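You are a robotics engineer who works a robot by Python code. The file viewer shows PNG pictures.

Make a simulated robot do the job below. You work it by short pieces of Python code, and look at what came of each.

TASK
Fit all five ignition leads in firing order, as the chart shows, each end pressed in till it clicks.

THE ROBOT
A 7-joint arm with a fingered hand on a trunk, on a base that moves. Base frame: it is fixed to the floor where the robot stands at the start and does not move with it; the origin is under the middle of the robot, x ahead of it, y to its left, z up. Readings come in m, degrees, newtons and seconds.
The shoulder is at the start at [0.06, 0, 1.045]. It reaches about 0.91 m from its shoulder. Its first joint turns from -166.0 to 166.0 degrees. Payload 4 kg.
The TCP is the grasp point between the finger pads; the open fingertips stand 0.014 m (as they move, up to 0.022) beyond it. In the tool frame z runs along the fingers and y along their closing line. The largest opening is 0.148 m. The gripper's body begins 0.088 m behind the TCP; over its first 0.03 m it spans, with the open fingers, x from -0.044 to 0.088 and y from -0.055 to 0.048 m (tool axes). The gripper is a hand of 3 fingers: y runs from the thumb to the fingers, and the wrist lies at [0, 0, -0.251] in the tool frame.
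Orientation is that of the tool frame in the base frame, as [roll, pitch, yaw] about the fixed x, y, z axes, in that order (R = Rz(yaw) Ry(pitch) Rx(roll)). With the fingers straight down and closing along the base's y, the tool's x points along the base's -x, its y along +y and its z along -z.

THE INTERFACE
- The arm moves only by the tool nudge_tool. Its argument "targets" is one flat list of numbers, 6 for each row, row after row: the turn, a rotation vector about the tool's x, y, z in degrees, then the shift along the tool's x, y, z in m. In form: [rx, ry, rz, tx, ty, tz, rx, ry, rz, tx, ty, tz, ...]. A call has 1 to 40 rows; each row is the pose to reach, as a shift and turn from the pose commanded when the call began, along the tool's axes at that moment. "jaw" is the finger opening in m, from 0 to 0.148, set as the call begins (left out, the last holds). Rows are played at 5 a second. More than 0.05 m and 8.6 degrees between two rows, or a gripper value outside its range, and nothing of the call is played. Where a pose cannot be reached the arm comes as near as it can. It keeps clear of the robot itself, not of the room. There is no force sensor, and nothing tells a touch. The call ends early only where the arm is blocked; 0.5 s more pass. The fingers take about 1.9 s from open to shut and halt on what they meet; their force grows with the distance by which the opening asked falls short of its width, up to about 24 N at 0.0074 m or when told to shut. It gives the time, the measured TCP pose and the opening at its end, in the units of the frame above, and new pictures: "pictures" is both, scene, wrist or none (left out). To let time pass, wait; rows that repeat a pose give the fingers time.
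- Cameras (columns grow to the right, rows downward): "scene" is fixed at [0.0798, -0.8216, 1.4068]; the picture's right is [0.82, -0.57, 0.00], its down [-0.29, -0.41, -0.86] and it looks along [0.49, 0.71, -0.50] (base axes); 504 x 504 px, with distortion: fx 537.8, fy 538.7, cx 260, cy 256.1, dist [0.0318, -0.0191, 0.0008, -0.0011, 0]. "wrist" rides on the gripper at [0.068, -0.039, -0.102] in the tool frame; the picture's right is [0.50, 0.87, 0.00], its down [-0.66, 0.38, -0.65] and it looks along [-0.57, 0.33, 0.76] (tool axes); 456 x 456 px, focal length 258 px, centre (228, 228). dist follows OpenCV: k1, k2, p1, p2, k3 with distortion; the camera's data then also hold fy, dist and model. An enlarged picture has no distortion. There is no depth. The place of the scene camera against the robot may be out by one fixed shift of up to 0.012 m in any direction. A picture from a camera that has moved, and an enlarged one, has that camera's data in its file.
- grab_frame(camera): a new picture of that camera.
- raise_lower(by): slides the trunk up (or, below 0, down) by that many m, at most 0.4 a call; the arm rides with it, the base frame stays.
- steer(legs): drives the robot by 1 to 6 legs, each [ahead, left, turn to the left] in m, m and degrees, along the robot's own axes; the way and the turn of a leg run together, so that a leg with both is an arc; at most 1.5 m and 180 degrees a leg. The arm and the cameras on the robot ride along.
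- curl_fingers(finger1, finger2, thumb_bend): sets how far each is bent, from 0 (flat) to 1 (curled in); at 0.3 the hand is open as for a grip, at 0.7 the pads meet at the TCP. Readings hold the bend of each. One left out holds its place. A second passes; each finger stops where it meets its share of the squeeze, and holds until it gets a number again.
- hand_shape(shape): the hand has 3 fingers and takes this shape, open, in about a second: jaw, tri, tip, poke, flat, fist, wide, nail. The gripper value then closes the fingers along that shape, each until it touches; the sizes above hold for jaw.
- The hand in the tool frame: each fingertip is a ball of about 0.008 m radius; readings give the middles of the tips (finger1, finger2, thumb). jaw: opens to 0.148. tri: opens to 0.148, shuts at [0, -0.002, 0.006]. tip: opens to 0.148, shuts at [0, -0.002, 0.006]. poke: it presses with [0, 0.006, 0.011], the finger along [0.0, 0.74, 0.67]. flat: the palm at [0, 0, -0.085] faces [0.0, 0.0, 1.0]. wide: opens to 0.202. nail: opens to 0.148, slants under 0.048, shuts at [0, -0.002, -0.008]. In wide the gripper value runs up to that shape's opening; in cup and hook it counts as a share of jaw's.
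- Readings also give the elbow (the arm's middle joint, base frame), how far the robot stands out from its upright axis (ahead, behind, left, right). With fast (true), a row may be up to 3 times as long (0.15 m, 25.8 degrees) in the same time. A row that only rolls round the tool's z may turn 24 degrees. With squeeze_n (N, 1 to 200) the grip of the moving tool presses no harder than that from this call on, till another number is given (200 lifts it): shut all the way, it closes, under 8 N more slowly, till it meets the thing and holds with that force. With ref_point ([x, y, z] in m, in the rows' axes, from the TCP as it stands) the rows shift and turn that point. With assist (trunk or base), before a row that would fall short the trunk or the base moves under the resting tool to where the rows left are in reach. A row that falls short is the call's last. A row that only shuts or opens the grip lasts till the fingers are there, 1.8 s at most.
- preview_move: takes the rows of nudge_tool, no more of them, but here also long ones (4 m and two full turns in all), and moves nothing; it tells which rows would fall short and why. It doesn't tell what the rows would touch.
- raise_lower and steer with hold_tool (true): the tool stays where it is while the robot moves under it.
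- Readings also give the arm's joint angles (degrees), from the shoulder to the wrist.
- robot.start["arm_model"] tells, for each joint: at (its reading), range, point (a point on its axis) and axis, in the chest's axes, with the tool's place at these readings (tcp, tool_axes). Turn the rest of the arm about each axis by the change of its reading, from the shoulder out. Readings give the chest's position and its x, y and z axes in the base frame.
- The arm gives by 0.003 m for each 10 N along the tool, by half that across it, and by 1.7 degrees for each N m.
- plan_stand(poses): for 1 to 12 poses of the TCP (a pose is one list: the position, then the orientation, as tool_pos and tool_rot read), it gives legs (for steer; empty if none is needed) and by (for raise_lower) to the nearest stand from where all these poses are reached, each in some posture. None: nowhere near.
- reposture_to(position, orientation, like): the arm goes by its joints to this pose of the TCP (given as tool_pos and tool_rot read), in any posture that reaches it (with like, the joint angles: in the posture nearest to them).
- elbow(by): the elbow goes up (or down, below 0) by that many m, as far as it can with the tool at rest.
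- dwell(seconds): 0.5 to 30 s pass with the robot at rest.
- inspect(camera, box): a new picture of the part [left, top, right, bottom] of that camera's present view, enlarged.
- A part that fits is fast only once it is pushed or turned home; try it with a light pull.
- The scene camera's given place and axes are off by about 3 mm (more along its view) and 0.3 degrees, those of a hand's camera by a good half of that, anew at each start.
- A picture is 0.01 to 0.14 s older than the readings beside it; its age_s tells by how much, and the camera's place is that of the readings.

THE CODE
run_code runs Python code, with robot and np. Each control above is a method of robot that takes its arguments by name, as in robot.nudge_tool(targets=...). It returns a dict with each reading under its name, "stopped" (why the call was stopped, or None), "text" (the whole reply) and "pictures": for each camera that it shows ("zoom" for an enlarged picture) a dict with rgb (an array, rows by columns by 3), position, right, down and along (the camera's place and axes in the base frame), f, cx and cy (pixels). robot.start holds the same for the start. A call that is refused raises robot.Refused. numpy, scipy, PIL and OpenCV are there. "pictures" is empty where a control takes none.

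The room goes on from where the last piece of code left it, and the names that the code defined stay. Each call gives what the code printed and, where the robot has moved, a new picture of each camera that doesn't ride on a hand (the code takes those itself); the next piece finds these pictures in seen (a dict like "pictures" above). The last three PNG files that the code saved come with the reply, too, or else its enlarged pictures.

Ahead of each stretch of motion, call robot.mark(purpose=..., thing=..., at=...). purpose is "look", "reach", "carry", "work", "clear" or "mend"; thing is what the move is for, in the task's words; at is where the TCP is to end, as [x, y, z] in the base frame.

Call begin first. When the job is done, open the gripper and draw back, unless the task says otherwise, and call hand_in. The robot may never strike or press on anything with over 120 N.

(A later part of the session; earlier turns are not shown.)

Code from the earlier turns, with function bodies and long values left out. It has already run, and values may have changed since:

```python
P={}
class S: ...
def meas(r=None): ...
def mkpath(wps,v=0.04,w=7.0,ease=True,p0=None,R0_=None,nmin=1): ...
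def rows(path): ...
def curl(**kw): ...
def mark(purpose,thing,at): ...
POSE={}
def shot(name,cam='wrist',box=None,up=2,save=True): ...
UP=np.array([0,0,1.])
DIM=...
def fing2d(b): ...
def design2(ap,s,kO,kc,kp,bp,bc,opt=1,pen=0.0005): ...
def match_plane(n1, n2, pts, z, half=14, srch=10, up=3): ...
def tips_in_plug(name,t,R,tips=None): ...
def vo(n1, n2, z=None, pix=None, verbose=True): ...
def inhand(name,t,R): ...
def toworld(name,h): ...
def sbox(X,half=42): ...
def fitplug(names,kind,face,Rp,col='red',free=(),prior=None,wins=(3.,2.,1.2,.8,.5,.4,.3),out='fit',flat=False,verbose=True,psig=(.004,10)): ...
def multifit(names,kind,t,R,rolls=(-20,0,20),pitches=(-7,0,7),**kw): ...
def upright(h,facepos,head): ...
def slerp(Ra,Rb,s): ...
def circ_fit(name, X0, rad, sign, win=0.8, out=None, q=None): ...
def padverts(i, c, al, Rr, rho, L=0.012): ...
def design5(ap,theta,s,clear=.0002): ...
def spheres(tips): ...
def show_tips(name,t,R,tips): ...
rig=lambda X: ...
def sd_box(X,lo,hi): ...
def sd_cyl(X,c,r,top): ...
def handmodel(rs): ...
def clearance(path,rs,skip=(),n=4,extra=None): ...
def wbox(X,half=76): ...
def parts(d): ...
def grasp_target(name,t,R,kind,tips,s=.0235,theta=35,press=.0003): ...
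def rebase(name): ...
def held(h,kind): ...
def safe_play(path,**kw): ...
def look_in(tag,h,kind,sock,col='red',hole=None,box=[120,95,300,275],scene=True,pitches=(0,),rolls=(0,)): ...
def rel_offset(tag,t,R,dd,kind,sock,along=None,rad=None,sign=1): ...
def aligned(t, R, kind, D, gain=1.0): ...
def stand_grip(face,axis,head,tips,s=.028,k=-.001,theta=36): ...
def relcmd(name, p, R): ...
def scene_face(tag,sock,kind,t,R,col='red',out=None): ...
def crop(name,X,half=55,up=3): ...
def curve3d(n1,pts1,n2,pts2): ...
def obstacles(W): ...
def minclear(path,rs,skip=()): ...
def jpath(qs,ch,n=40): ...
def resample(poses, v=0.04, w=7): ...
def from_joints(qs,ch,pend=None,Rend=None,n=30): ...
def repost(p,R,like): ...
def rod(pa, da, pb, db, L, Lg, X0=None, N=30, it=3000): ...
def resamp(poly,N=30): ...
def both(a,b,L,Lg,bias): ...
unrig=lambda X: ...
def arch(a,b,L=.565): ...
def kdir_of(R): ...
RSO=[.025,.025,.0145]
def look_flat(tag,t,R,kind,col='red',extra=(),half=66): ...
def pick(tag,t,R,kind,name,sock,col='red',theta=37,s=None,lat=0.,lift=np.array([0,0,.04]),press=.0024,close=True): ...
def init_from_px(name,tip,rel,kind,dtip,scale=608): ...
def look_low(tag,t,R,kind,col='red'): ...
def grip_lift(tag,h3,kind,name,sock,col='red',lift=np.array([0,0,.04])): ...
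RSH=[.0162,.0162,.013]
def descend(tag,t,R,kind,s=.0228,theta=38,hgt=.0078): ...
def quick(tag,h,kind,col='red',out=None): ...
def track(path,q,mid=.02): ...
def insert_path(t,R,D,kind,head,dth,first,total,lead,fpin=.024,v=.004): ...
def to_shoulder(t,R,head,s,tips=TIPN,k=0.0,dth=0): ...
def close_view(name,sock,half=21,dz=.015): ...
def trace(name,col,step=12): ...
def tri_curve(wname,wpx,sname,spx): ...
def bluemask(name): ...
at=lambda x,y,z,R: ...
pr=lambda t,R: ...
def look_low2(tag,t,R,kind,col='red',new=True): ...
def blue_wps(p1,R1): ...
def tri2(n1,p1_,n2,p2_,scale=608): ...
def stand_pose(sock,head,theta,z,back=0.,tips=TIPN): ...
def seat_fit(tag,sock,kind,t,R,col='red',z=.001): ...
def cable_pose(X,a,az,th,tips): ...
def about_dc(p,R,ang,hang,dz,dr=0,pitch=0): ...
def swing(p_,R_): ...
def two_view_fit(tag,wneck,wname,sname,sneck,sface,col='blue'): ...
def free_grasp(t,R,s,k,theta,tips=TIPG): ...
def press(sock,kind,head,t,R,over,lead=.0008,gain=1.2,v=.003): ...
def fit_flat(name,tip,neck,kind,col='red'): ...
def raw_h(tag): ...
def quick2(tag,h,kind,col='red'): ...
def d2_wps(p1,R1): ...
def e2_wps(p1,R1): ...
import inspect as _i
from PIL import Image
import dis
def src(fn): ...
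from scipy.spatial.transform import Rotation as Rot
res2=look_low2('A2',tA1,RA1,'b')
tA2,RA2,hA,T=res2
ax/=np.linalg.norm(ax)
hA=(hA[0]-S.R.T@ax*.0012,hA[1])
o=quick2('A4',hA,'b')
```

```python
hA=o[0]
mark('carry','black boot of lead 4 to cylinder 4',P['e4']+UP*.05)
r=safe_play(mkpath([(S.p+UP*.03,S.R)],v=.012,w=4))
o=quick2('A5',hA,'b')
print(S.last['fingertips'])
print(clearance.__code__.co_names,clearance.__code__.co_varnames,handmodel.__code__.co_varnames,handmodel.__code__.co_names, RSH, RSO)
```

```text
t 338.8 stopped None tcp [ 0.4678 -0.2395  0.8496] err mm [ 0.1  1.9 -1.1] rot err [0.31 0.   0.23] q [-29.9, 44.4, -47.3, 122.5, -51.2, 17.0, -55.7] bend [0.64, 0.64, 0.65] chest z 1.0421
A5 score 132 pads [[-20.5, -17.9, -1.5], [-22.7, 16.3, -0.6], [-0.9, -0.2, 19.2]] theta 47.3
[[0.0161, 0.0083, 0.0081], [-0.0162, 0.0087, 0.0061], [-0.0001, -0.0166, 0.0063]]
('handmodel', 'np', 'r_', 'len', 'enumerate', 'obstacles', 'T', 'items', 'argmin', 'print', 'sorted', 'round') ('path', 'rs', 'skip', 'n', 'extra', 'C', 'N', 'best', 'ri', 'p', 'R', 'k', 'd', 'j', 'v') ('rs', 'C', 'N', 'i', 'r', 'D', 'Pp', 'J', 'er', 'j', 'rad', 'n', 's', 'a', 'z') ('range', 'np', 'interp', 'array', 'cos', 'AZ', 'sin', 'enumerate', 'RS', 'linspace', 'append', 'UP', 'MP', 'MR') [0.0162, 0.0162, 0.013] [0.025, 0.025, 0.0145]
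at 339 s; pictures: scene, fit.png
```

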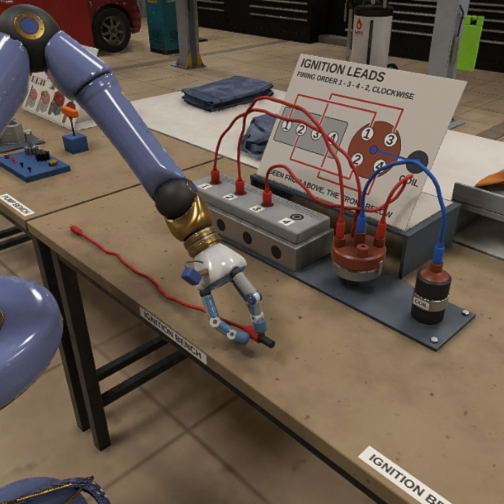

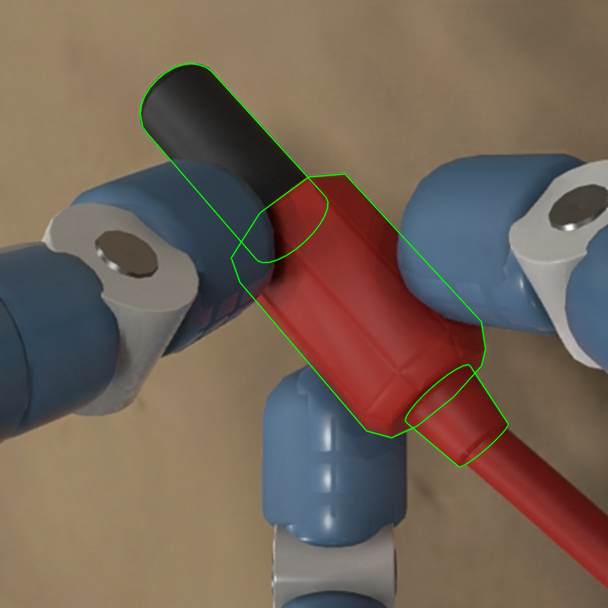

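```python
hA=o[0]
HEAD=15
pu,Ru=upright(hA,P['e4']+UP*(DIM['b']['Lp']+.008),HEAD)
p0_=S.p.copy();R0__=S.R.copy()
w=[(p0_+np.array([.03,.03,.065]),slerp(R0__,Ru,.2)),(np.array([.60,-.11,.975]),slerp(R0__,Ru,.62)),(pu+np.array([-.022,-.008,.018]),slerp(R0__,Ru,.96)),(pu,Ru)]
pth=mkpath(w,v=.03,w=8)
o_=track(pth,np.array(S.last['joint angles']))
print(len(pth),o_[::3])
clearance(pth,RSH,extra=held(hA,'b'))
print(robot.preview_move(targets=rows(pth))['text'])
```

```text
17 [[-26.617   40.0437 -44.1206 121.2686 -48.7223  19.8931 -58.442    0.0011]
 [-10.4312  24.4968 -27.1932 112.5631 -27.2328  32.7539 -71.6676   0.0003]
 [ -2.0806  21.5882 -18.0962 103.519   -6.1696  38.8977 -73.5172   0.0002]
 [  3.244   22.6457 -11.7233  98.9386  12.5154  36.8229 -69.8511   0.0002]
 [ 10.0846  25.1423  -2.1382  99.7134  33.4451  26.4674 -69.9151   0.0002]
 [ 22.3711  32.3825  16.4779  98.9443  55.9698  12.5376 -80.6665   0.0007]]
clearance [('cover', np.float64(8.1), 'held', 16), ('cable 3', np.float64(11.1), 'f2.1', 16), ('block', np.float64(39.6), 'held', 16), ('bench', np.float64(41.5), 'f1.0', 0)]
every row is in reach
fingertips at the last pose, as now bent (base frame): [[0.717, -0.013, 0.955], [0.725, -0.044, 0.956], [0.704, -0.034, 0.936]]
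at 339 s; pictures: scene
```

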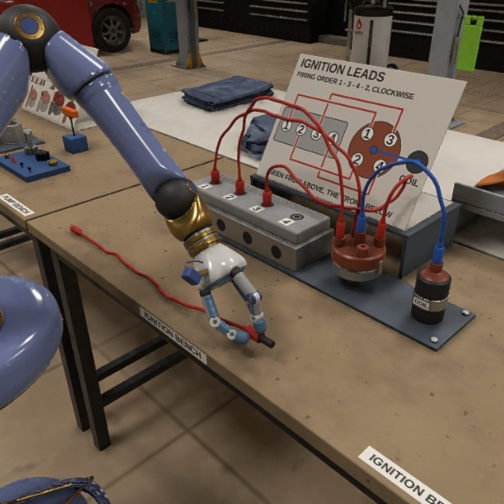

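```python
r=safe_play(pth)
print(S.last['fingertips'])
t,R,hA,dd=look_in('A6',hA,'b','e4',box=[120,95,300,275],pitches=(-6,0,6))
D=rel_offset('A6',t,R,dd,'b','e4')
print(D)
```

```text
t 342.6 stopped None tcp [ 0.711  -0.0317  0.9546] err mm [-0.3  1.3  1.6] rot err [ 0.27  0.21 -0.13] q [21.7, 33.2, 16.2, 98.4, 60.3, 12.0, -83.5] bend [0.64, 0.64, 0.65] chest z 1.0427
[[0.0161, 0.008, 0.0073], [-0.0155, 0.0108, 0.0074], [0.0, -0.0186, 0.006]]
alts [(95, [-3.2, 9.4, 6.5]), (47, [12.7, 3.4, 2.2]), (46, [-36.8, -5.6, 0.6])]
face [ 0.7253 -0.0309  0.9331] axis [ 0.1911 -0.0541 -0.9801] yaw -15.8 {} inl [(22, 35), (72, 94)] score 91.2 scene off [ 0.7 -0.6]
in hand [-2.4 -6.5 25.6] [-0.0884 -0.6067  0.79  ] slid [ 2.3  2.  -2.8] | tip-socket mm [ 8.  -1.8  8.6] face-socket [ 2.6 -0.2 36.6] tilt deg [10.9 -3.1]
A6z socket [-0.4  0.   0. ] 0.01492 91
A6s socket [-0.3 -0.2  0. ] 0.01497 86
relative mm [ 8.8  -1.82  8.82] resid [0.59]
[ 0.0088 -0.0018  0.0088]
at 343 s; pictures: scene, fit.png
```

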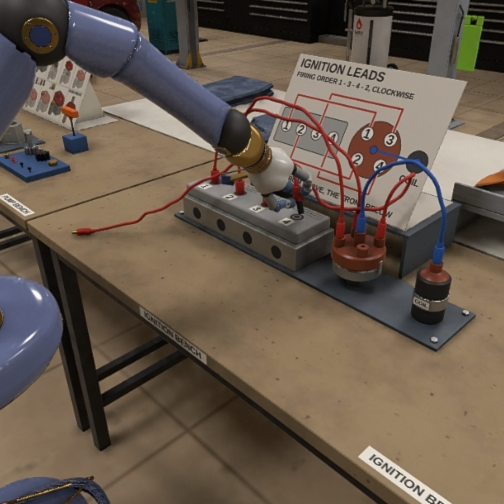

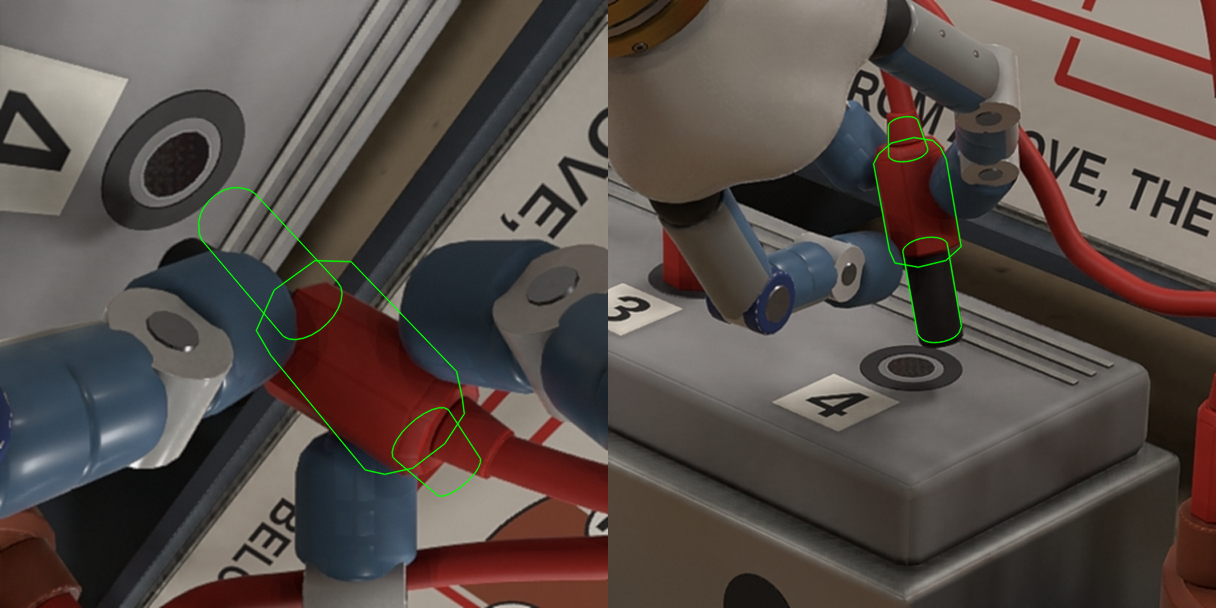

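```python
t0_,R0_=t,R
L=[]
for yw in (-10,-20,-30,10,20):
  for pi in (-8,0,8):
    Rr=R0_@Rot.from_euler('zy',[yw,pi],degrees=True).as_matrix()
    c_=t0_-R0_[:,0]*.02
    tt=c_+Rr[:,0]*.02
    try:
        import io,contextlib
        with contextlib.redirect_stdout(io.StringIO()) as f_:
            o=fitplug(['A6z','A6s'],'b',tt,Rr)
        print(yw,pi,f_.getvalue().strip())
        L.append(o)
    except Exception as e: print('err',e); break
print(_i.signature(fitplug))
```

```text
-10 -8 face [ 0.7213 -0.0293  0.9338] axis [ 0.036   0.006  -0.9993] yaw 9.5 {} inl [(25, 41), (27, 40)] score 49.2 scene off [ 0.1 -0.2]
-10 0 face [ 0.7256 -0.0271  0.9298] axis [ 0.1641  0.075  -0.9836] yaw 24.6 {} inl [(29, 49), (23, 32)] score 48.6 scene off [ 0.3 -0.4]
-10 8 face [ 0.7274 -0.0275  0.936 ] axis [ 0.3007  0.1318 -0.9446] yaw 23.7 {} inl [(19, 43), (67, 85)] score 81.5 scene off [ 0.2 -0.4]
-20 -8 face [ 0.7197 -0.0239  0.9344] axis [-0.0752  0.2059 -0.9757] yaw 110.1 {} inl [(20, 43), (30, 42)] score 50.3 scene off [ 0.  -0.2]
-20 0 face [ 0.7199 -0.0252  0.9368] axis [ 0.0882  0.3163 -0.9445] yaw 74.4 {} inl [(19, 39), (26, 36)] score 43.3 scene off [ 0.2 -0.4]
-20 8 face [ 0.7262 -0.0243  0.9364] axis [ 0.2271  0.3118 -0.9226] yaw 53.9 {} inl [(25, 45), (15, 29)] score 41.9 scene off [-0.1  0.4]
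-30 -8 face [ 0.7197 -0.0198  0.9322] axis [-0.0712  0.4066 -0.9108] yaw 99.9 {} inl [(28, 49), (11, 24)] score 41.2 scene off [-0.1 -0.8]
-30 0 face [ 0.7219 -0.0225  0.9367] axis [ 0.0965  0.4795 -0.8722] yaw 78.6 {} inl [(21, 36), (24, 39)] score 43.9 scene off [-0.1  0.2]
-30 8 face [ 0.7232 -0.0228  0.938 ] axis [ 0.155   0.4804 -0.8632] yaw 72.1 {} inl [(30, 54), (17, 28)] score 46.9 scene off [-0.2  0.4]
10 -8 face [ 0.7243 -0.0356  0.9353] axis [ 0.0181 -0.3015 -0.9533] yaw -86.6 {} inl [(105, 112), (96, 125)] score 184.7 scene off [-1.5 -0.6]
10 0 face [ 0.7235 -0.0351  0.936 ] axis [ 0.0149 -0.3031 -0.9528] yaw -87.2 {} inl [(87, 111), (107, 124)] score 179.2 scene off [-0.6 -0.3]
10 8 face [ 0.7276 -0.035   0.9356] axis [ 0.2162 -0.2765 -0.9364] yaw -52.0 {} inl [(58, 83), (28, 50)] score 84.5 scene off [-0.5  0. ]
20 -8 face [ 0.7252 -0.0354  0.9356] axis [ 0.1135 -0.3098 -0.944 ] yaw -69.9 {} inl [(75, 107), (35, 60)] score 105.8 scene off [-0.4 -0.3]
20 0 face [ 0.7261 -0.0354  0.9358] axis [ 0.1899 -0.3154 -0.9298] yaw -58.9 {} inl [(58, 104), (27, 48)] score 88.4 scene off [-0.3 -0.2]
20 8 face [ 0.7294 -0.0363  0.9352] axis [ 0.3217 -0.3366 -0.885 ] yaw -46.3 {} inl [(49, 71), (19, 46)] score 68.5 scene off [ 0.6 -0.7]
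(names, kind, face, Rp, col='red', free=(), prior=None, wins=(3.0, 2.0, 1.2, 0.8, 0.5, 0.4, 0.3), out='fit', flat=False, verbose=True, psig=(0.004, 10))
at 343 s; pictures: fit.png
```

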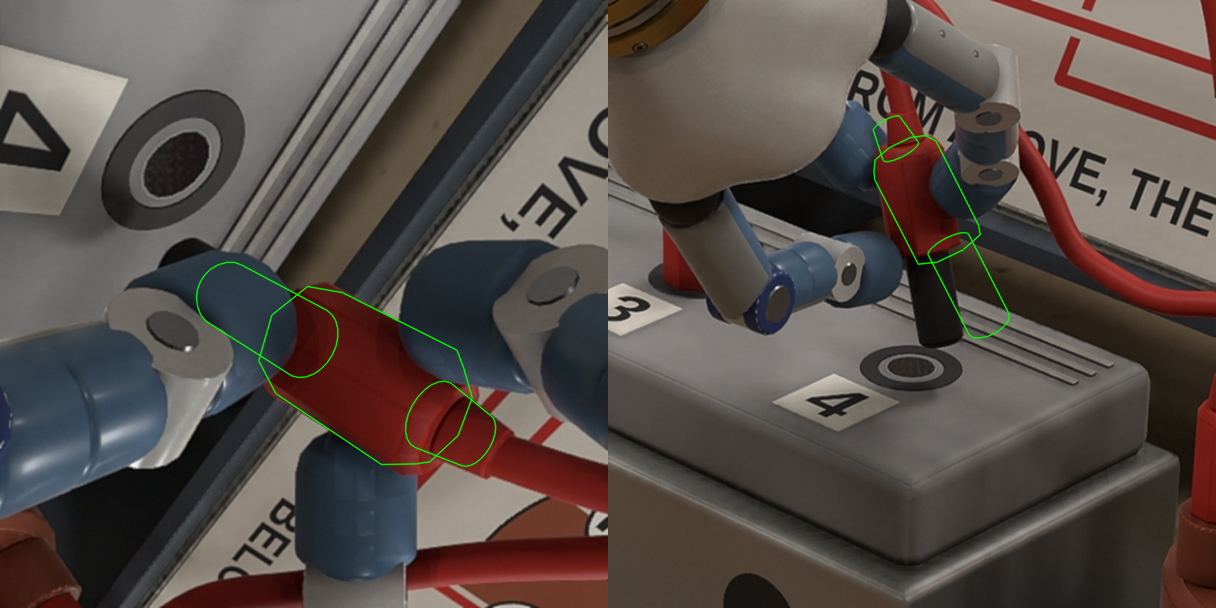

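```python
t,R,dd=L[9]
t,R,dd=multifit(['A6z','A6s'],'b',t,R,rolls=(-20,0,20),pitches=(-2,0,2))
hA=inhand('A6z',t,R)
pm,Rm=meas()
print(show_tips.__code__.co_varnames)
sp=spheres(S.last['fingertips'])
print(sp)
print(((sp@Rm.T+pm)-t)@R*1000)
D=rel_offset('A6',t,R,dd,'b','e4')
print(S.last['fingertips'])
```

```text
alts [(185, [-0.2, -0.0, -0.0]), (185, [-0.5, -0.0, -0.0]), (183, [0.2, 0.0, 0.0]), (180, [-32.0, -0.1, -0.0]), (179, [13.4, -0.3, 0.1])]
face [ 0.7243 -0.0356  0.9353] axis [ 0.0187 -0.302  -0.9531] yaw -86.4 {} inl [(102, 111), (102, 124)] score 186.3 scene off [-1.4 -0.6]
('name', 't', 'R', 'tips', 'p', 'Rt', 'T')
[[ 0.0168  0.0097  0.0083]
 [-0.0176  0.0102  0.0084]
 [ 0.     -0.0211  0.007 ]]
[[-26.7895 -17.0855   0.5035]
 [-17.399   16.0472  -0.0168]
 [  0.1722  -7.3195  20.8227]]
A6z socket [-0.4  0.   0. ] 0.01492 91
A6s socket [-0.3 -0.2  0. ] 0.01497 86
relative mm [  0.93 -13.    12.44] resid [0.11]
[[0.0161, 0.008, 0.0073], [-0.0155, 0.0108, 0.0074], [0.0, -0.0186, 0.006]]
at 343 s; pictures: fit.png
```

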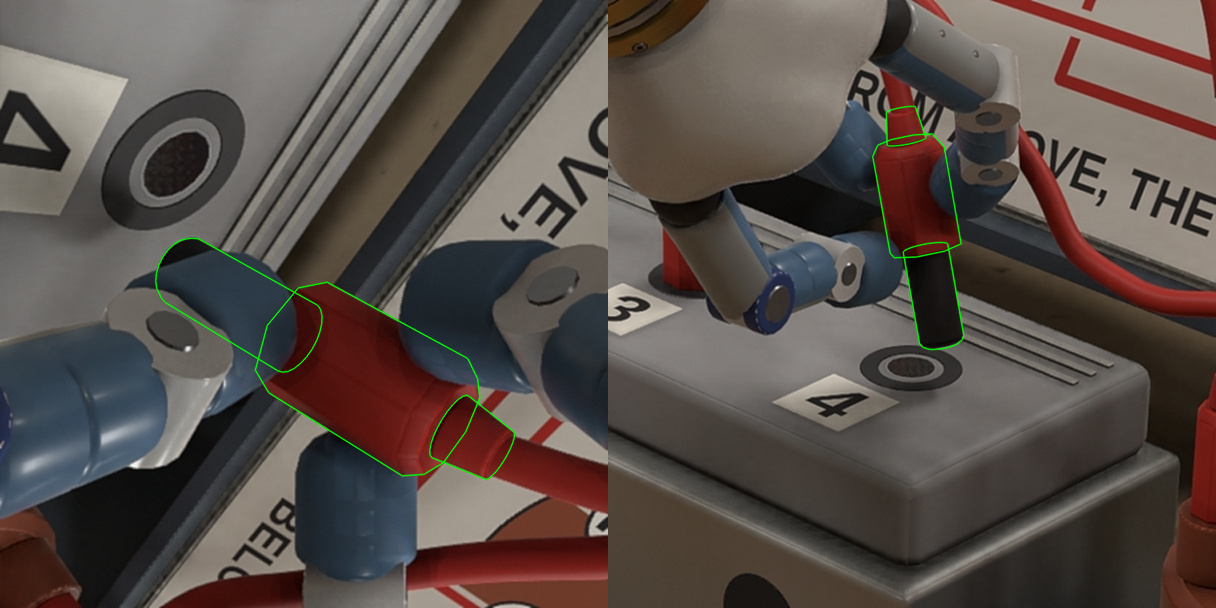

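```python
g=robot.inspect(camera='scene',box=[160,80,340,260])
Image.fromarray(g['pictures']['zoom']['rgb']).resize((1008,1008),Image.LANCZOS).save('s1.png')
g=robot.grab_frame(camera='wrist')
Image.fromarray(g['pictures']['wrist']['rgb']).resize((912,912),Image.LANCZOS).save('w.png')
```

```text
at 343 s; pictures: s1.png, w.png
```

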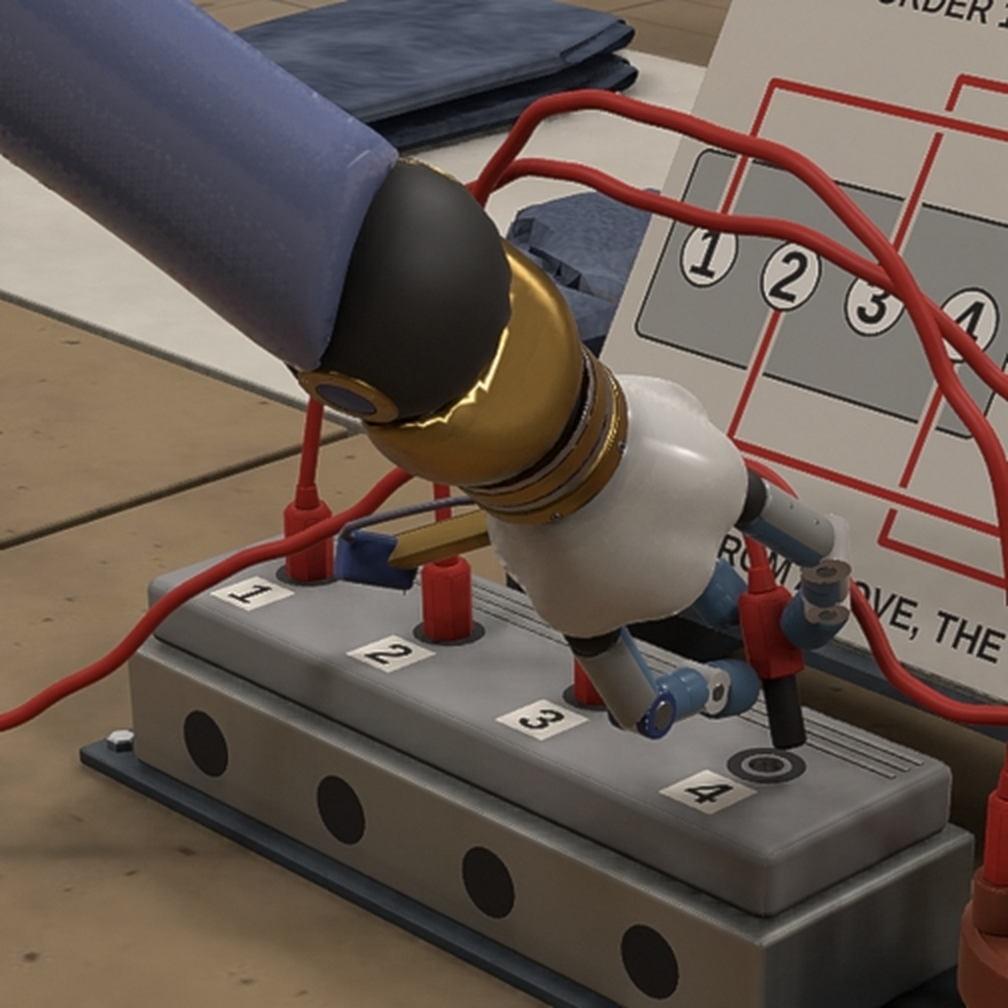

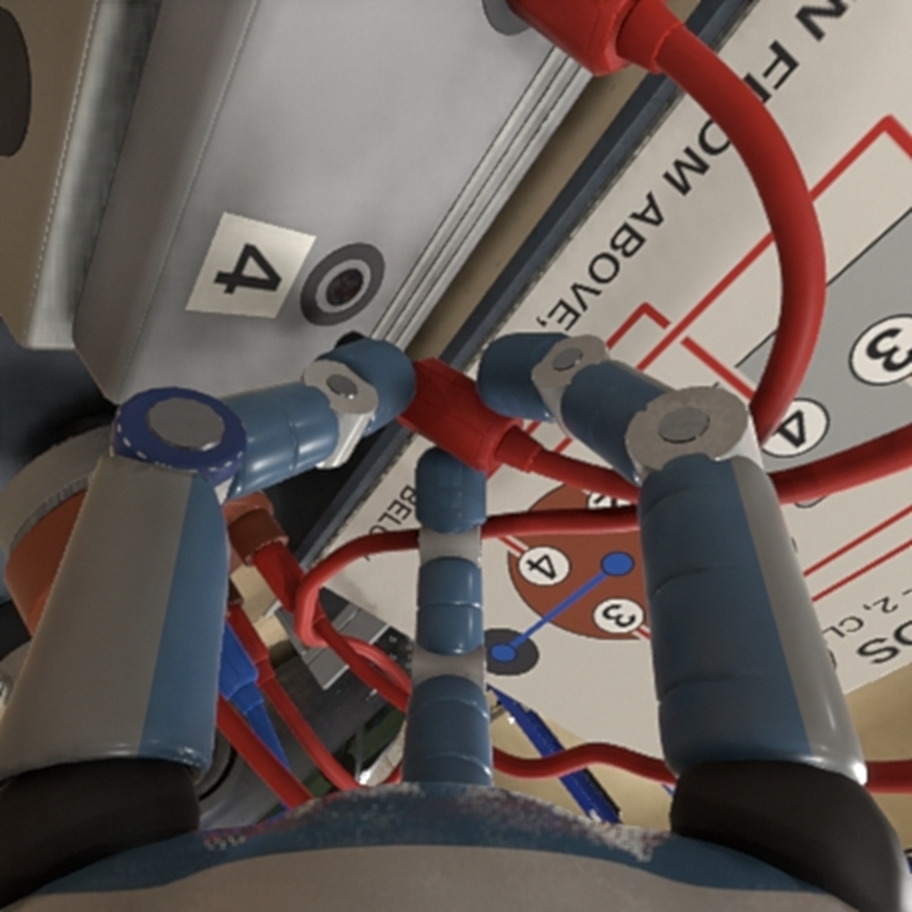

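```python
r=safe_play(mkpath([(S.p+np.array([-D[0],-D[1],-(D[2]-.0035)]),S.R)],v=.006,w=4))
print(S.last['fingertips'])
t,R,hA,dd=look_in('A7',hA,'b','e4',box=[120,95,300,275],pitches=(-3,0,3))
D=rel_offset('A7',t,R,dd,'b','e4')
pm,Rm=meas(); print(((spheres(S.last['fingertips'])@Rm.T+pm)-t)@R*1000)
```

```text
t 343.9 stopped None tcp [ 0.7086 -0.0205  0.9453] err mm [-1.8 -0.5  1.3] rot err [ 0.27  0.21 -0.13] q [23.3, 34.3, 20.1, 99.7, 62.1, 8.7, -86.2] bend [0.64, 0.64, 0.65] chest z 1.0427
[[0.016, 0.0089, 0.0074], [-0.0155, 0.0108, 0.0074], [0.0, -0.0186, 0.006]]
alts [(136, [2.9, 4.7, -0.4]), (133, [3.1, 4.7, -0.4]), (133, [3.0, 4.7, -0.5])]
face [ 0.7223 -0.0232  0.9251] axis [ 0.0951 -0.2738 -0.9571] yaw -70.8 {} inl [(43, 67), (100, 112)] score 135.2 scene off [ 0.2 -0.4]
in hand [-5.6 -6.6 21.9] [-0.2741 -0.6955  0.6642] slid [-0.7 -0.9  0.5] | tip-socket mm [ 2.3 -0.4  1.1] face-socket [-0.4  7.4 28.5] tilt deg [  5.4 -15.7]
A7z socket [-0.1 -1.   0. ] 0.01496 52
A7s socket [-0.3 -0.2  0. ] 0.01495 78
relative mm [3.24 0.36 0.94] resid [0.41]
[[-27.4238 -16.3557  -0.3211]
 [-18.0701  17.0916  -1.6078]
 [ -2.1132  -5.0012  21.7658]]
at 344 s; pictures: scene, fit.png
```

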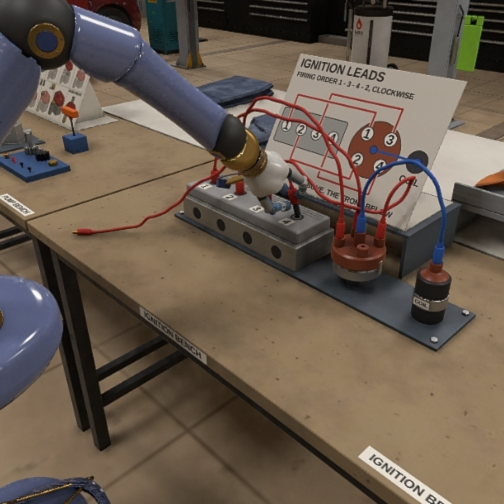

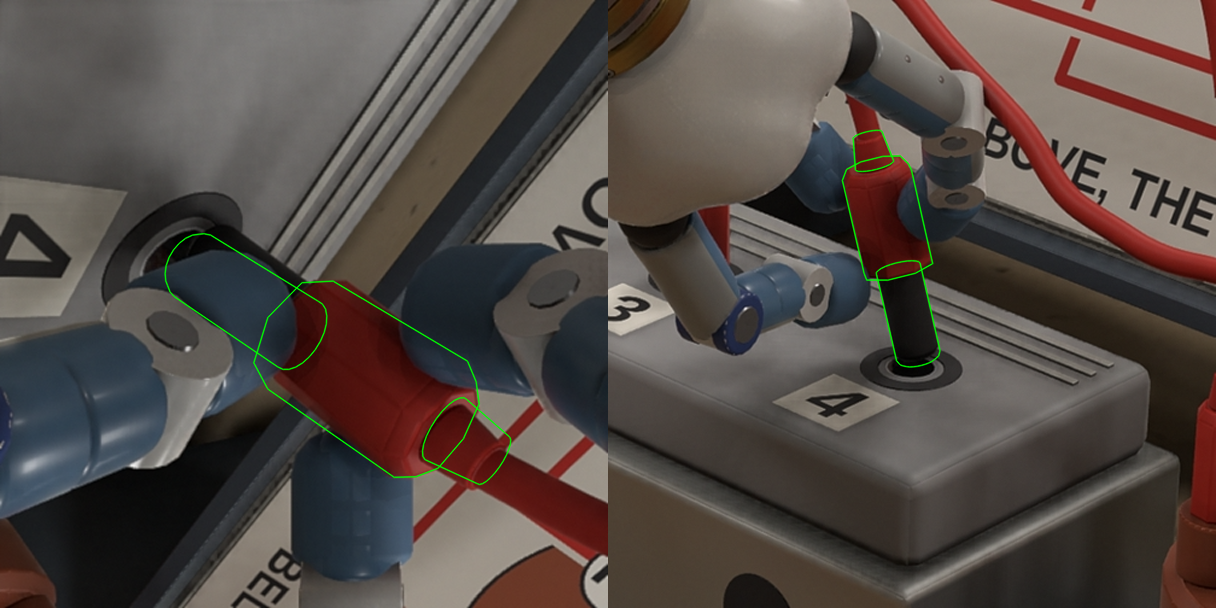

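```python
def widefit(names,kind,t,R,yaws=(-6,0,6),pits=(-8,-4,0,4,8,12),dfs=(0,),col='red',piv=.022):
    L=[]
    for yw in yaws:
      for pi in pits:
       for df in dfs:
        Rr=R@Rot.from_euler('zy',[yw,pi],degrees=True).as_matrix()
        tt=t-R[:,0]*piv+Rr[:,0]*(piv+df)
        with contextlib.redirect_stdout(io.StringIO()) as f_:
            try: o=fitplug(names,kind,tt,Rr,col=col,out=None)
            except Exception as e: continue
        s_=f_.getvalue().strip()
        L.append((float(s_.split('score')[1].split()[0]),s_,o))
    L.sort(key=lambda x:-x[0])
    for l in L[:4]: print(l[1])
    t,R,dd=L[0][2]
    return fitplug(names,kind,t,R,col=col,wins=(1.2,.8,.5,.4,.3))
t,R,dd=widefit(['A7z','A7s'],'b',t,R,dfs=(-.002,0))
D=rel_offset('A7',t,R,dd,'b','e4')
pm,Rm=meas(); print(((spheres(S.last['fingertips'])@Rm.T+pm)-t)@R*1000)
```

```text
face [ 0.7257 -0.0224  0.9245] axis [ 0.1435 -0.2062 -0.9679] yaw -55.2 {} inl [(117, 118), (102, 119)] score 193.2 scene off [-2.  -0.3]
face [ 0.7257 -0.0224  0.9245] axis [ 0.1427 -0.2066 -0.968 ] yaw -55.4 {} inl [(112, 119), (101, 117)] score 191.9 scene off [-2.  -0.3]
face [ 0.7257 -0.0224  0.9245] axis [ 0.1429 -0.2064 -0.968 ] yaw -55.3 {} inl [(113, 119), (101, 117)] score 191.9 scene off [-2.1 -0.3]
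face [ 0.7257 -0.0224  0.9245] axis [ 0.1427 -0.2066 -0.968 ] yaw -55.4 {} inl [(112, 119), (101, 117)] score 191.8 scene off [-2.  -0.3]
face [ 0.7256 -0.0224  0.9245] axis [ 0.1475 -0.2078 -0.967 ] yaw -54.6 {} inl [(116, 118), (86, 102)] score 179.8 scene off [-1.7 -0.2]
A7z socket [-0.1 -1.   0. ] 0.01496 52
A7s socket [-0.3 -0.2  0. ] 0.01495 78
relative mm [6.2  3.62 0.72] resid [0.31]
[[-27.2632 -17.6166   1.2499]
 [-19.6054  16.2754   0.504 ]
 [ -4.1105  -4.974   24.9458]]
at 344 s; pictures: fit.png
```

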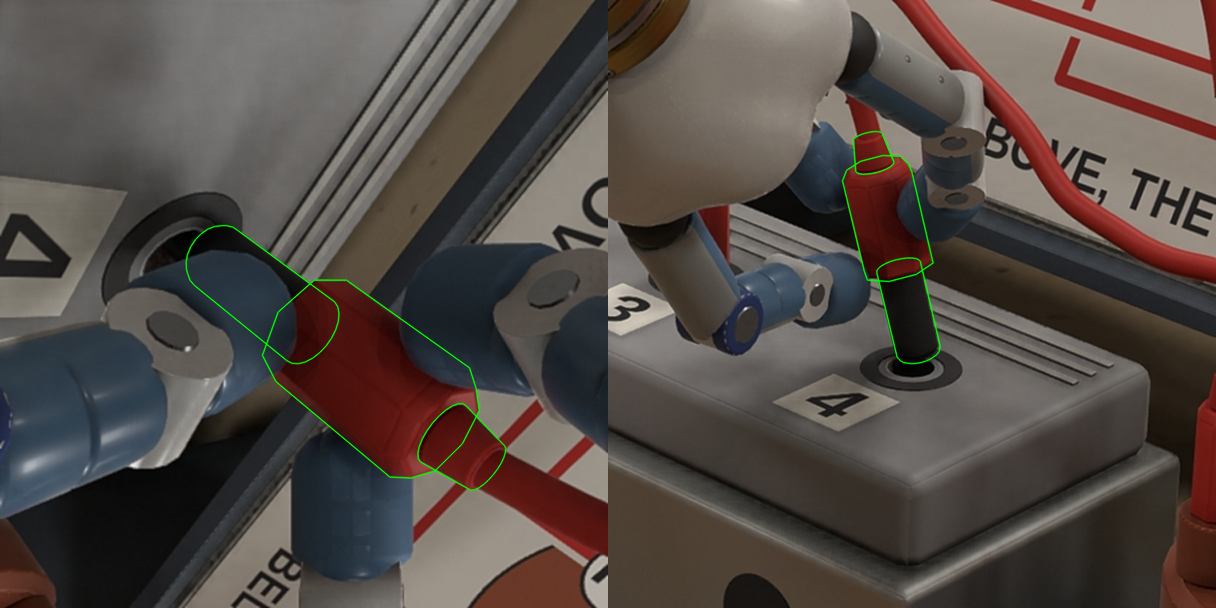

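```python
hA=inhand('A7z',t,R)
r=safe_play([(S.p+np.array([-D[0]*.3,-D[1]*.3,.0015]),S.R),(S.p+np.array([-D[0]*.8,-D[1]*.8,.0018]),S.R),(S.p+np.array([-D[0],-D[1],.0012]),S.R)])
print(S.last['fingertips'])
shot('A8z',box=[120,95,300,275],save=False); shot('A8s',cam='scene',box=sbox(P['e4']+UP*.03,40) if False else POSE['A7s']['box'] if isinstance(POSE.get('A7s'),dict) and 'box' in POSE['A7s'] else None,save=False) if False else None
t,R,hA2,dd=look_in('A8',hA,'b','e4',box=[120,95,300,275],pitches=(0,))
t,R=toworld('A8z',hA)
t,R,dd=widefit(['A8z','A8s'],'b',t,R,yaws=(-5,0,5),pits=(-5,0,5,10))
D=rel_offset('A8',t,R,dd,'b','e4')
pm,Rm=meas(); print(((spheres(S.last['fingertips'])@Rm.T+pm)-t)@R*1000)
```

```text
t 345.0 stopped None tcp [ 0.7026 -0.0231  0.9459] err mm [-1.6  0.6  0.7] rot err [ 0.27  0.21 -0.03] q [25.6, 33.8, 22.3, 101.1, 62.8, 8.1, -87.9] bend [0.64, 0.64, 0.65] chest z 1.0426
[[0.016, 0.0089, 0.0074], [-0.0155, 0.0108, 0.0074], [0.0, -0.0186, 0.006]]
face [ 0.7188 -0.0255  0.9255] axis [ 0.1238 -0.22   -0.9676] yaw -60.6 {} inl [(111, 114), (106, 119)] score 199.3 scene off [-1.2 -0.2]
in hand [-6.1 -4.9 24.7] [-0.2295 -0.6735  0.7027] slid [0.2 0.3 0.2] | tip-socket mm [-0.4 -1.2  1.3] face-socket [-3.9  5.1 28.9] tilt deg [  7.1 -12.6]
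face [ 0.7188 -0.0255  0.9255] axis [ 0.1238 -0.22   -0.9676] yaw -60.6 {} inl [(113, 115), (105, 119)] score 199.5 scene off [-1.3 -0.3]
face [ 0.7188 -0.0255  0.9255] axis [ 0.1238 -0.22   -0.9676] yaw -60.6 {} inl [(111, 114), (106, 119)] score 199.3 scene off [-1.2 -0.2]
face [ 0.7188 -0.0255  0.9255] axis [ 0.1236 -0.2202 -0.9676] yaw -60.7 {} inl [(111, 115), (107, 118)] score 198.9 scene off [-1.2 -0.2]
face [ 0.7188 -0.0255  0.9255] axis [ 0.1238 -0.22   -0.9676] yaw -60.6 {} inl [(110, 114), (107, 119)] score 198.8 scene off [-1.2 -0.2]
face [ 0.7188 -0.0255  0.9255] axis [ 0.1237 -0.2199 -0.9676] yaw -60.6 {} inl [(111, 114), (106, 119)] score 198.4 scene off [-1.2 -0.2]
A8z socket [-0.4 -0.4  0. ] 0.01503 55
A8s socket [-0.3 -0.2  0. ] 0.01497 78
relative mm [-1.04 -0.44  1.77] resid [0.28]
[[-27.0028 -17.9009   1.3043]
 [-19.1696  15.9343   0.0036]
 [ -3.1566  -5.158   24.2468]]
at 345 s; pictures: scene, fit.png
```

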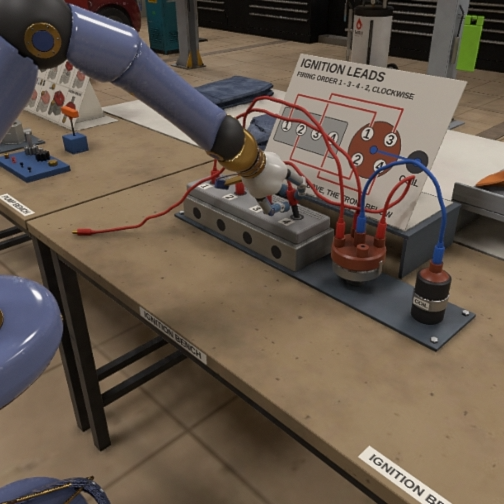

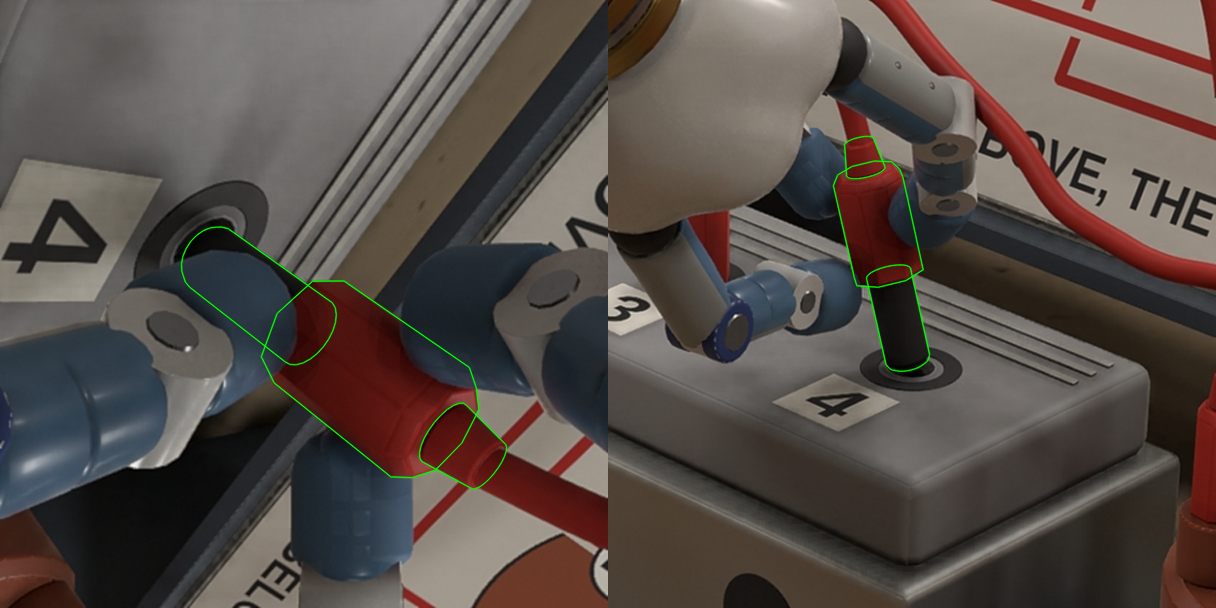

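```python
hA=inhand('A8z',t,R)
pm,Rm=meas()
pin_l=spheres(S.last['fingertips'])[:2].mean(0); th_l=spheres(S.last['fingertips'])[2]
pth=insert_path(t,R,D,'b',HEAD,7,.0065,.025,.0008,fpin=.023)
for p_,R_ in [(S.p,S.R)]+pth:
    print(np.round((p_+(pm-S.p)+R_@pin_l-P['e4'])*1000,1),np.round((p_+(pm-S.p)+R_@th_l-P['e4'])*1000,1))
clearance(pth,RSH)
```

```text
[-7.6 11.  51. ] [-28.8   4.6  29.1]
[-6.5 11.4 51. ] [-27.7   5.   29.1]
[-6.5 11.4 47.4] [-27.7   5.   25.5]
[-6.5 11.4 43.8] [-27.7   5.   21.8]
[-5.9 10.3 40.3] [-27.6   3.8  18.9]
[-4.4  7.5 38.2] [-26.6   0.8  17.4]
[-2.8  4.6 36.5] [-25.4  -2.2  16.2]
[-1.2  1.7 34.6] [-24.2  -5.1  14.8]
[ 0.   0.1 31.4] [-23.6  -6.9  12.3]
[ 0.4  0.1 27.8] [-23.2  -6.9   8.7]
[ 0.5  0.3 24.2] [-23.1  -6.8   5.1]
clearance [('cover', np.float64(-0.6), 'f3.0', 9), ('cable 3', np.float64(17.3), 'f2.2', 7), ('block', np.float64(30.9), 'f3.0', 9), ('lead e3', np.float64(37.4), 'f1.1', 2)]
at 345 s; pictures: none, as the robot has not moved
```

```python
mark('work','black boot of lead 4 into cylinder 4',P['e4']+UP*.025)
pth=insert_path(t,R,D,'b',HEAD,7,.0045,.0205,.0008,fpin=.023)
for p_,R_ in pth:
    print(np.round((p_+(pm-S.p)+R_@pin_l-P['e4'])*1000,1),np.round((p_+(pm-S.p)+R_@th_l-P['e4'])*1000,1))
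r=safe_play(pth)
t,R=seat_fit('A9','e4','b',t,R,z=.008)
```

```text
[-6.5 11.4 51. ] [-27.7   5.   29.1]
[-6.5 11.4 47.5] [-27.7   5.   25.6]
[-6.5 11.3 43.9] [-27.8   4.9  22.1]
[-5.3  9.  41.2] [-27.2   2.5  20.1]
[-3.7  6.2 39.5] [-26.1  -0.5  18.8]
[-2.2  3.4 37.8] [-24.9  -3.4  17.7]
[-0.6  0.8 35.6] [-23.9  -6.1  16.1]
[ 0.3  0.1 32.2] [-23.4  -6.9  13.1]
[ 0.5  0.3 28.7] [-23.1  -6.8   9.6]
t 347.1 stopped None tcp [ 0.71   -0.0334  0.9263] err mm [-2.2  1.   1.8] rot err [ 0.31 -0.3   0.28] q [9.7, 35.8, 1.3, 93.9, 51.1, 19.1, -70.1] bend [0.64, 0.65, 0.65] chest z 1.0427
alts [(148, [1.1, 0.3, -2.5]), (137, [1.0, 0.2, -2.5]), (122, [-14.2, 0.6, -2.5])]
face [ 0.7227 -0.0306  0.9125] axis [ 0.0332 -0.0247 -0.9991] yaw -36.6 {} inl [(107, 119), (80, 89)] score 169.8 scene off [-1.  -0.9]
face-socket [-0.   0.1 15.9] tilt [ 1.9 -1.4]
[[-5.7, 18.5, 31.0], [2.9, -15.0, 30.9], [-22.8, -6.0, 11.7]] [[0.0162, 0.0115, 0.0061], [-0.0146, 0.009, 0.0059], [-0.0001, -0.0173, 0.0058]]
at 348 s; pictures: scene, fit.png
```

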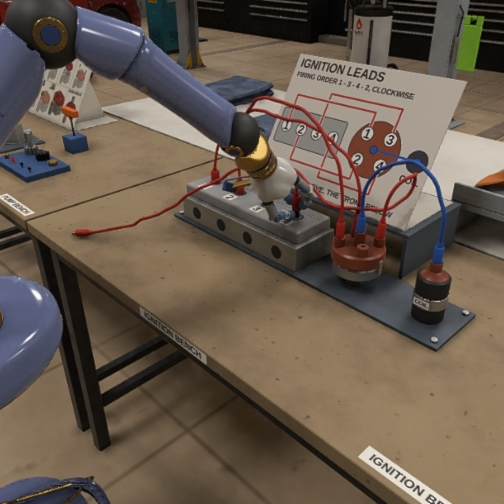

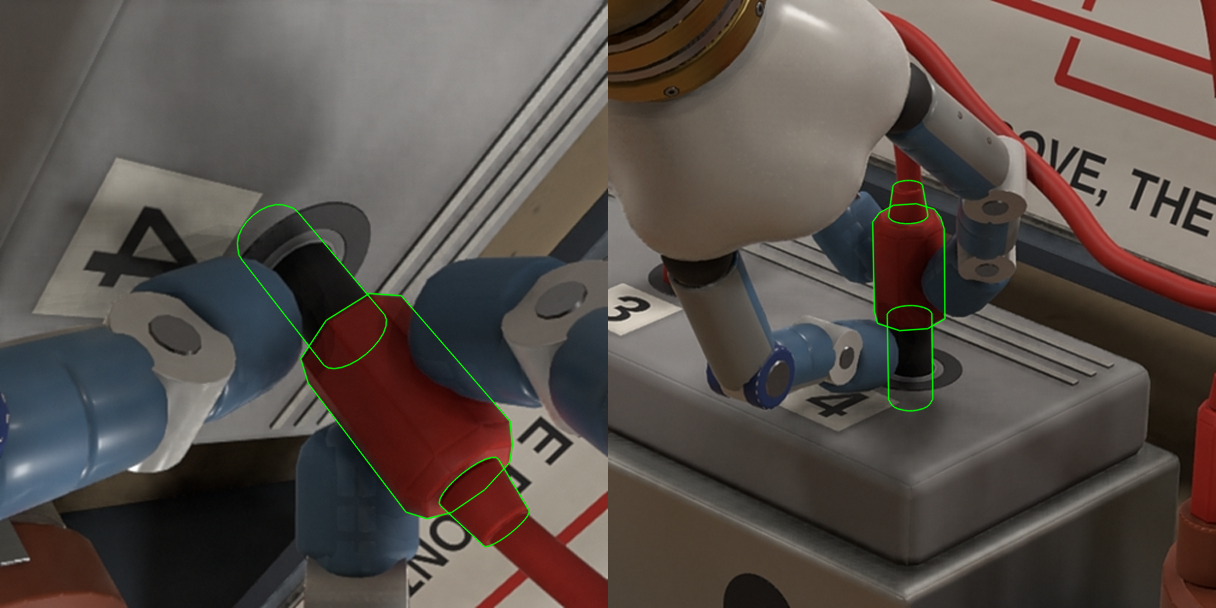

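```python
r=safe_play([(S.p+UP*.002,S.R)])
r=curl(finger1=.628,finger2=.628)
t,R=seat_fit('A10','e4','b',t,R,z=t[2]-P['e4'][2])
Qv=Rot.from_rotvec(np.cross(R[:,0],-UP)).as_matrix()
Rv=Qv@R; tv=np.r_[P['e4'][:2],t[2]]
ps,Rs_=to_shoulder(t,R,HEAD,.0335,k=.0004)
print(ps-S.p)
clearance([(ps,Rs_)],RSH)
```

```text
t 348.1 stopped None tcp [ 0.7093 -0.0336  0.9272] err mm [-2.9  0.8  0.7] rot err [ 0.29 -0.2   0.18] q [9.6, 35.7, 1.1, 93.9, 51.0, 19.2, -69.8] bend [0.64, 0.65, 0.65] chest z 1.0426
t 349.3 stopped None tcp [ 0.7093 -0.0337  0.9268] err mm [-2.9  0.7  0.3] rot err [ 0.31 -0.3   0.18] q [9.5, 35.7, 1.0, 93.9, 50.9, 19.2, -69.8] bend [0.62, 0.62, 0.65] chest z 1.0427
tips [[0.0197, 0.0116, 0.0062], [-0.02, 0.0123, 0.0061], [-0.0001, -0.0173, 0.0058]] opening 0.0204
alts [(202, [1.4, 1.0, 1.4]), (183, [8.5, 1.2, 1.4]), (142, [-12.3, 1.1, 1.5])]
face [ 0.7225 -0.0307  0.9126] axis [ 0.0344 -0.0279 -0.999 ] yaw -39.0 {} inl [(125, 142), (87, 102)] score 200.8 scene off [-1.3 -0.8]
face-socket [-0.2 -0.1 16. ] tilt [ 2.  -1.6]
[[-6.0, 21.2, 32.3], [6.2, -19.8, 33.4], [-23.5, -6.3, 12.2]] [[0.0197, 0.0116, 0.0062], [-0.02, 0.0123, 0.0061], [-0.0001, -0.0173, 0.0058]]
move [ 3.   1.2 18.1] thumb rel face [-18.3  -4.4  15.7]
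[0.003  0.0012 0.0181]
clearance [('cable 3', np.float64(8.6), 'f2.1', 0), ('cover', np.float64(24.0), 'f3.0', 0), ('lead e3', np.float64(45.9), 'f1.1', 0), ('plug e3', np.float64(49.2), 'f1.0', 0)]
at 349 s; pictures: scene, fit.png
```

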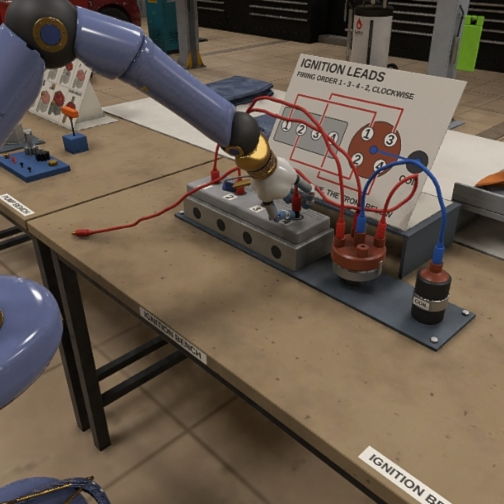

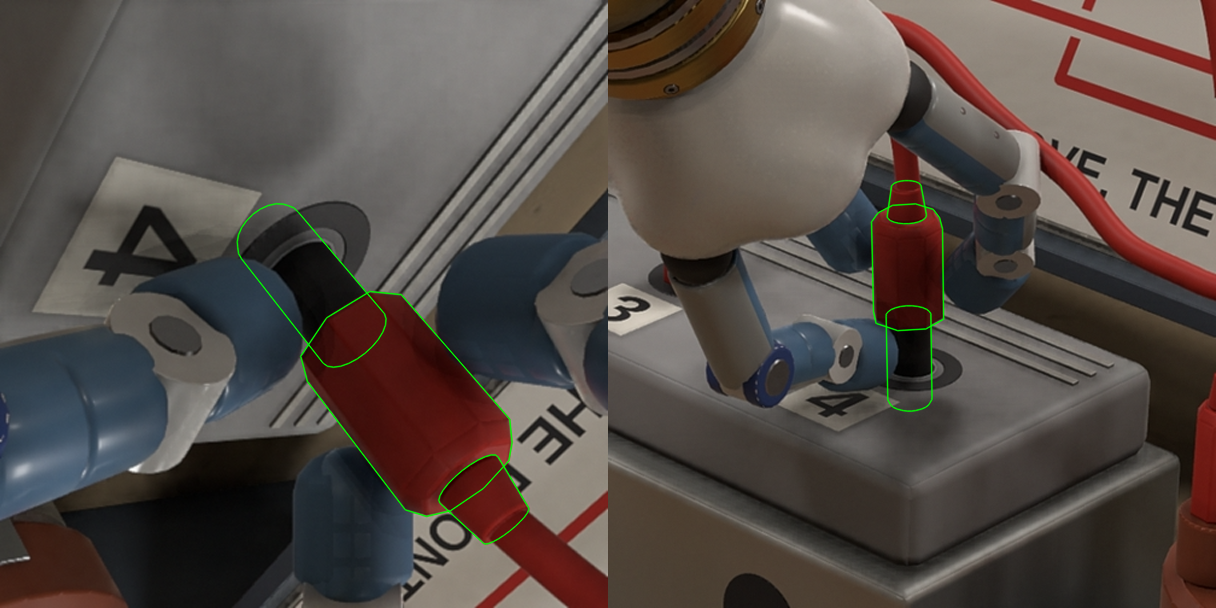

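```python
r=safe_play(mkpath([(S.p+np.array([.0,.0006,.010]),S.R),(S.p+np.array([.0018,.0012,.0185]),S.R)],v=.007))
t,R=seat_fit('A11','e4','b',t,R,z=t[2]-P['e4'][2])
ps,Rs_=to_shoulder(t,R,HEAD,.0335,k=.0004)
```

```text
t 350.8 stopped None tcp [ 0.7138 -0.0312  0.944 ] err mm [-0.2  2.  -1. ] rot err [ 0.38 -0.17  0.28] q [7.2, 34.6, -1.9, 92.2, 48.4, 21.9, -65.7] bend [0.62, 0.62, 0.65] chest z 1.0426
alts [(179, [-1.4, 1.1, 1.6]), (178, [-1.4, 1.2, 1.6]), (159, [9.2, 1.2, 1.5])]
face [ 0.7224 -0.0299  0.9127] axis [ 0.0362 -0.031  -0.9989] yaw -40.5 {} inl [(105, 116), (91, 97)] score 178.3 scene off [-0.6 -0.5]
face-socket [-0.3  0.7 16.2] tilt [ 2.1 -1.8]
[[-2.1, 23.5, 50.2], [10.1, -16.8, 50.5], [-19.0, -3.8, 29.4]] [[0.0197, 0.0115, 0.0053], [-0.0206, 0.0099, 0.0058], [-0.0001, -0.0173, 0.0058]]
move [-1.6 -0.4  1. ] thumb rel face [-18.4  -4.3  15.7]
at 351 s; pictures: scene, fit.png
```

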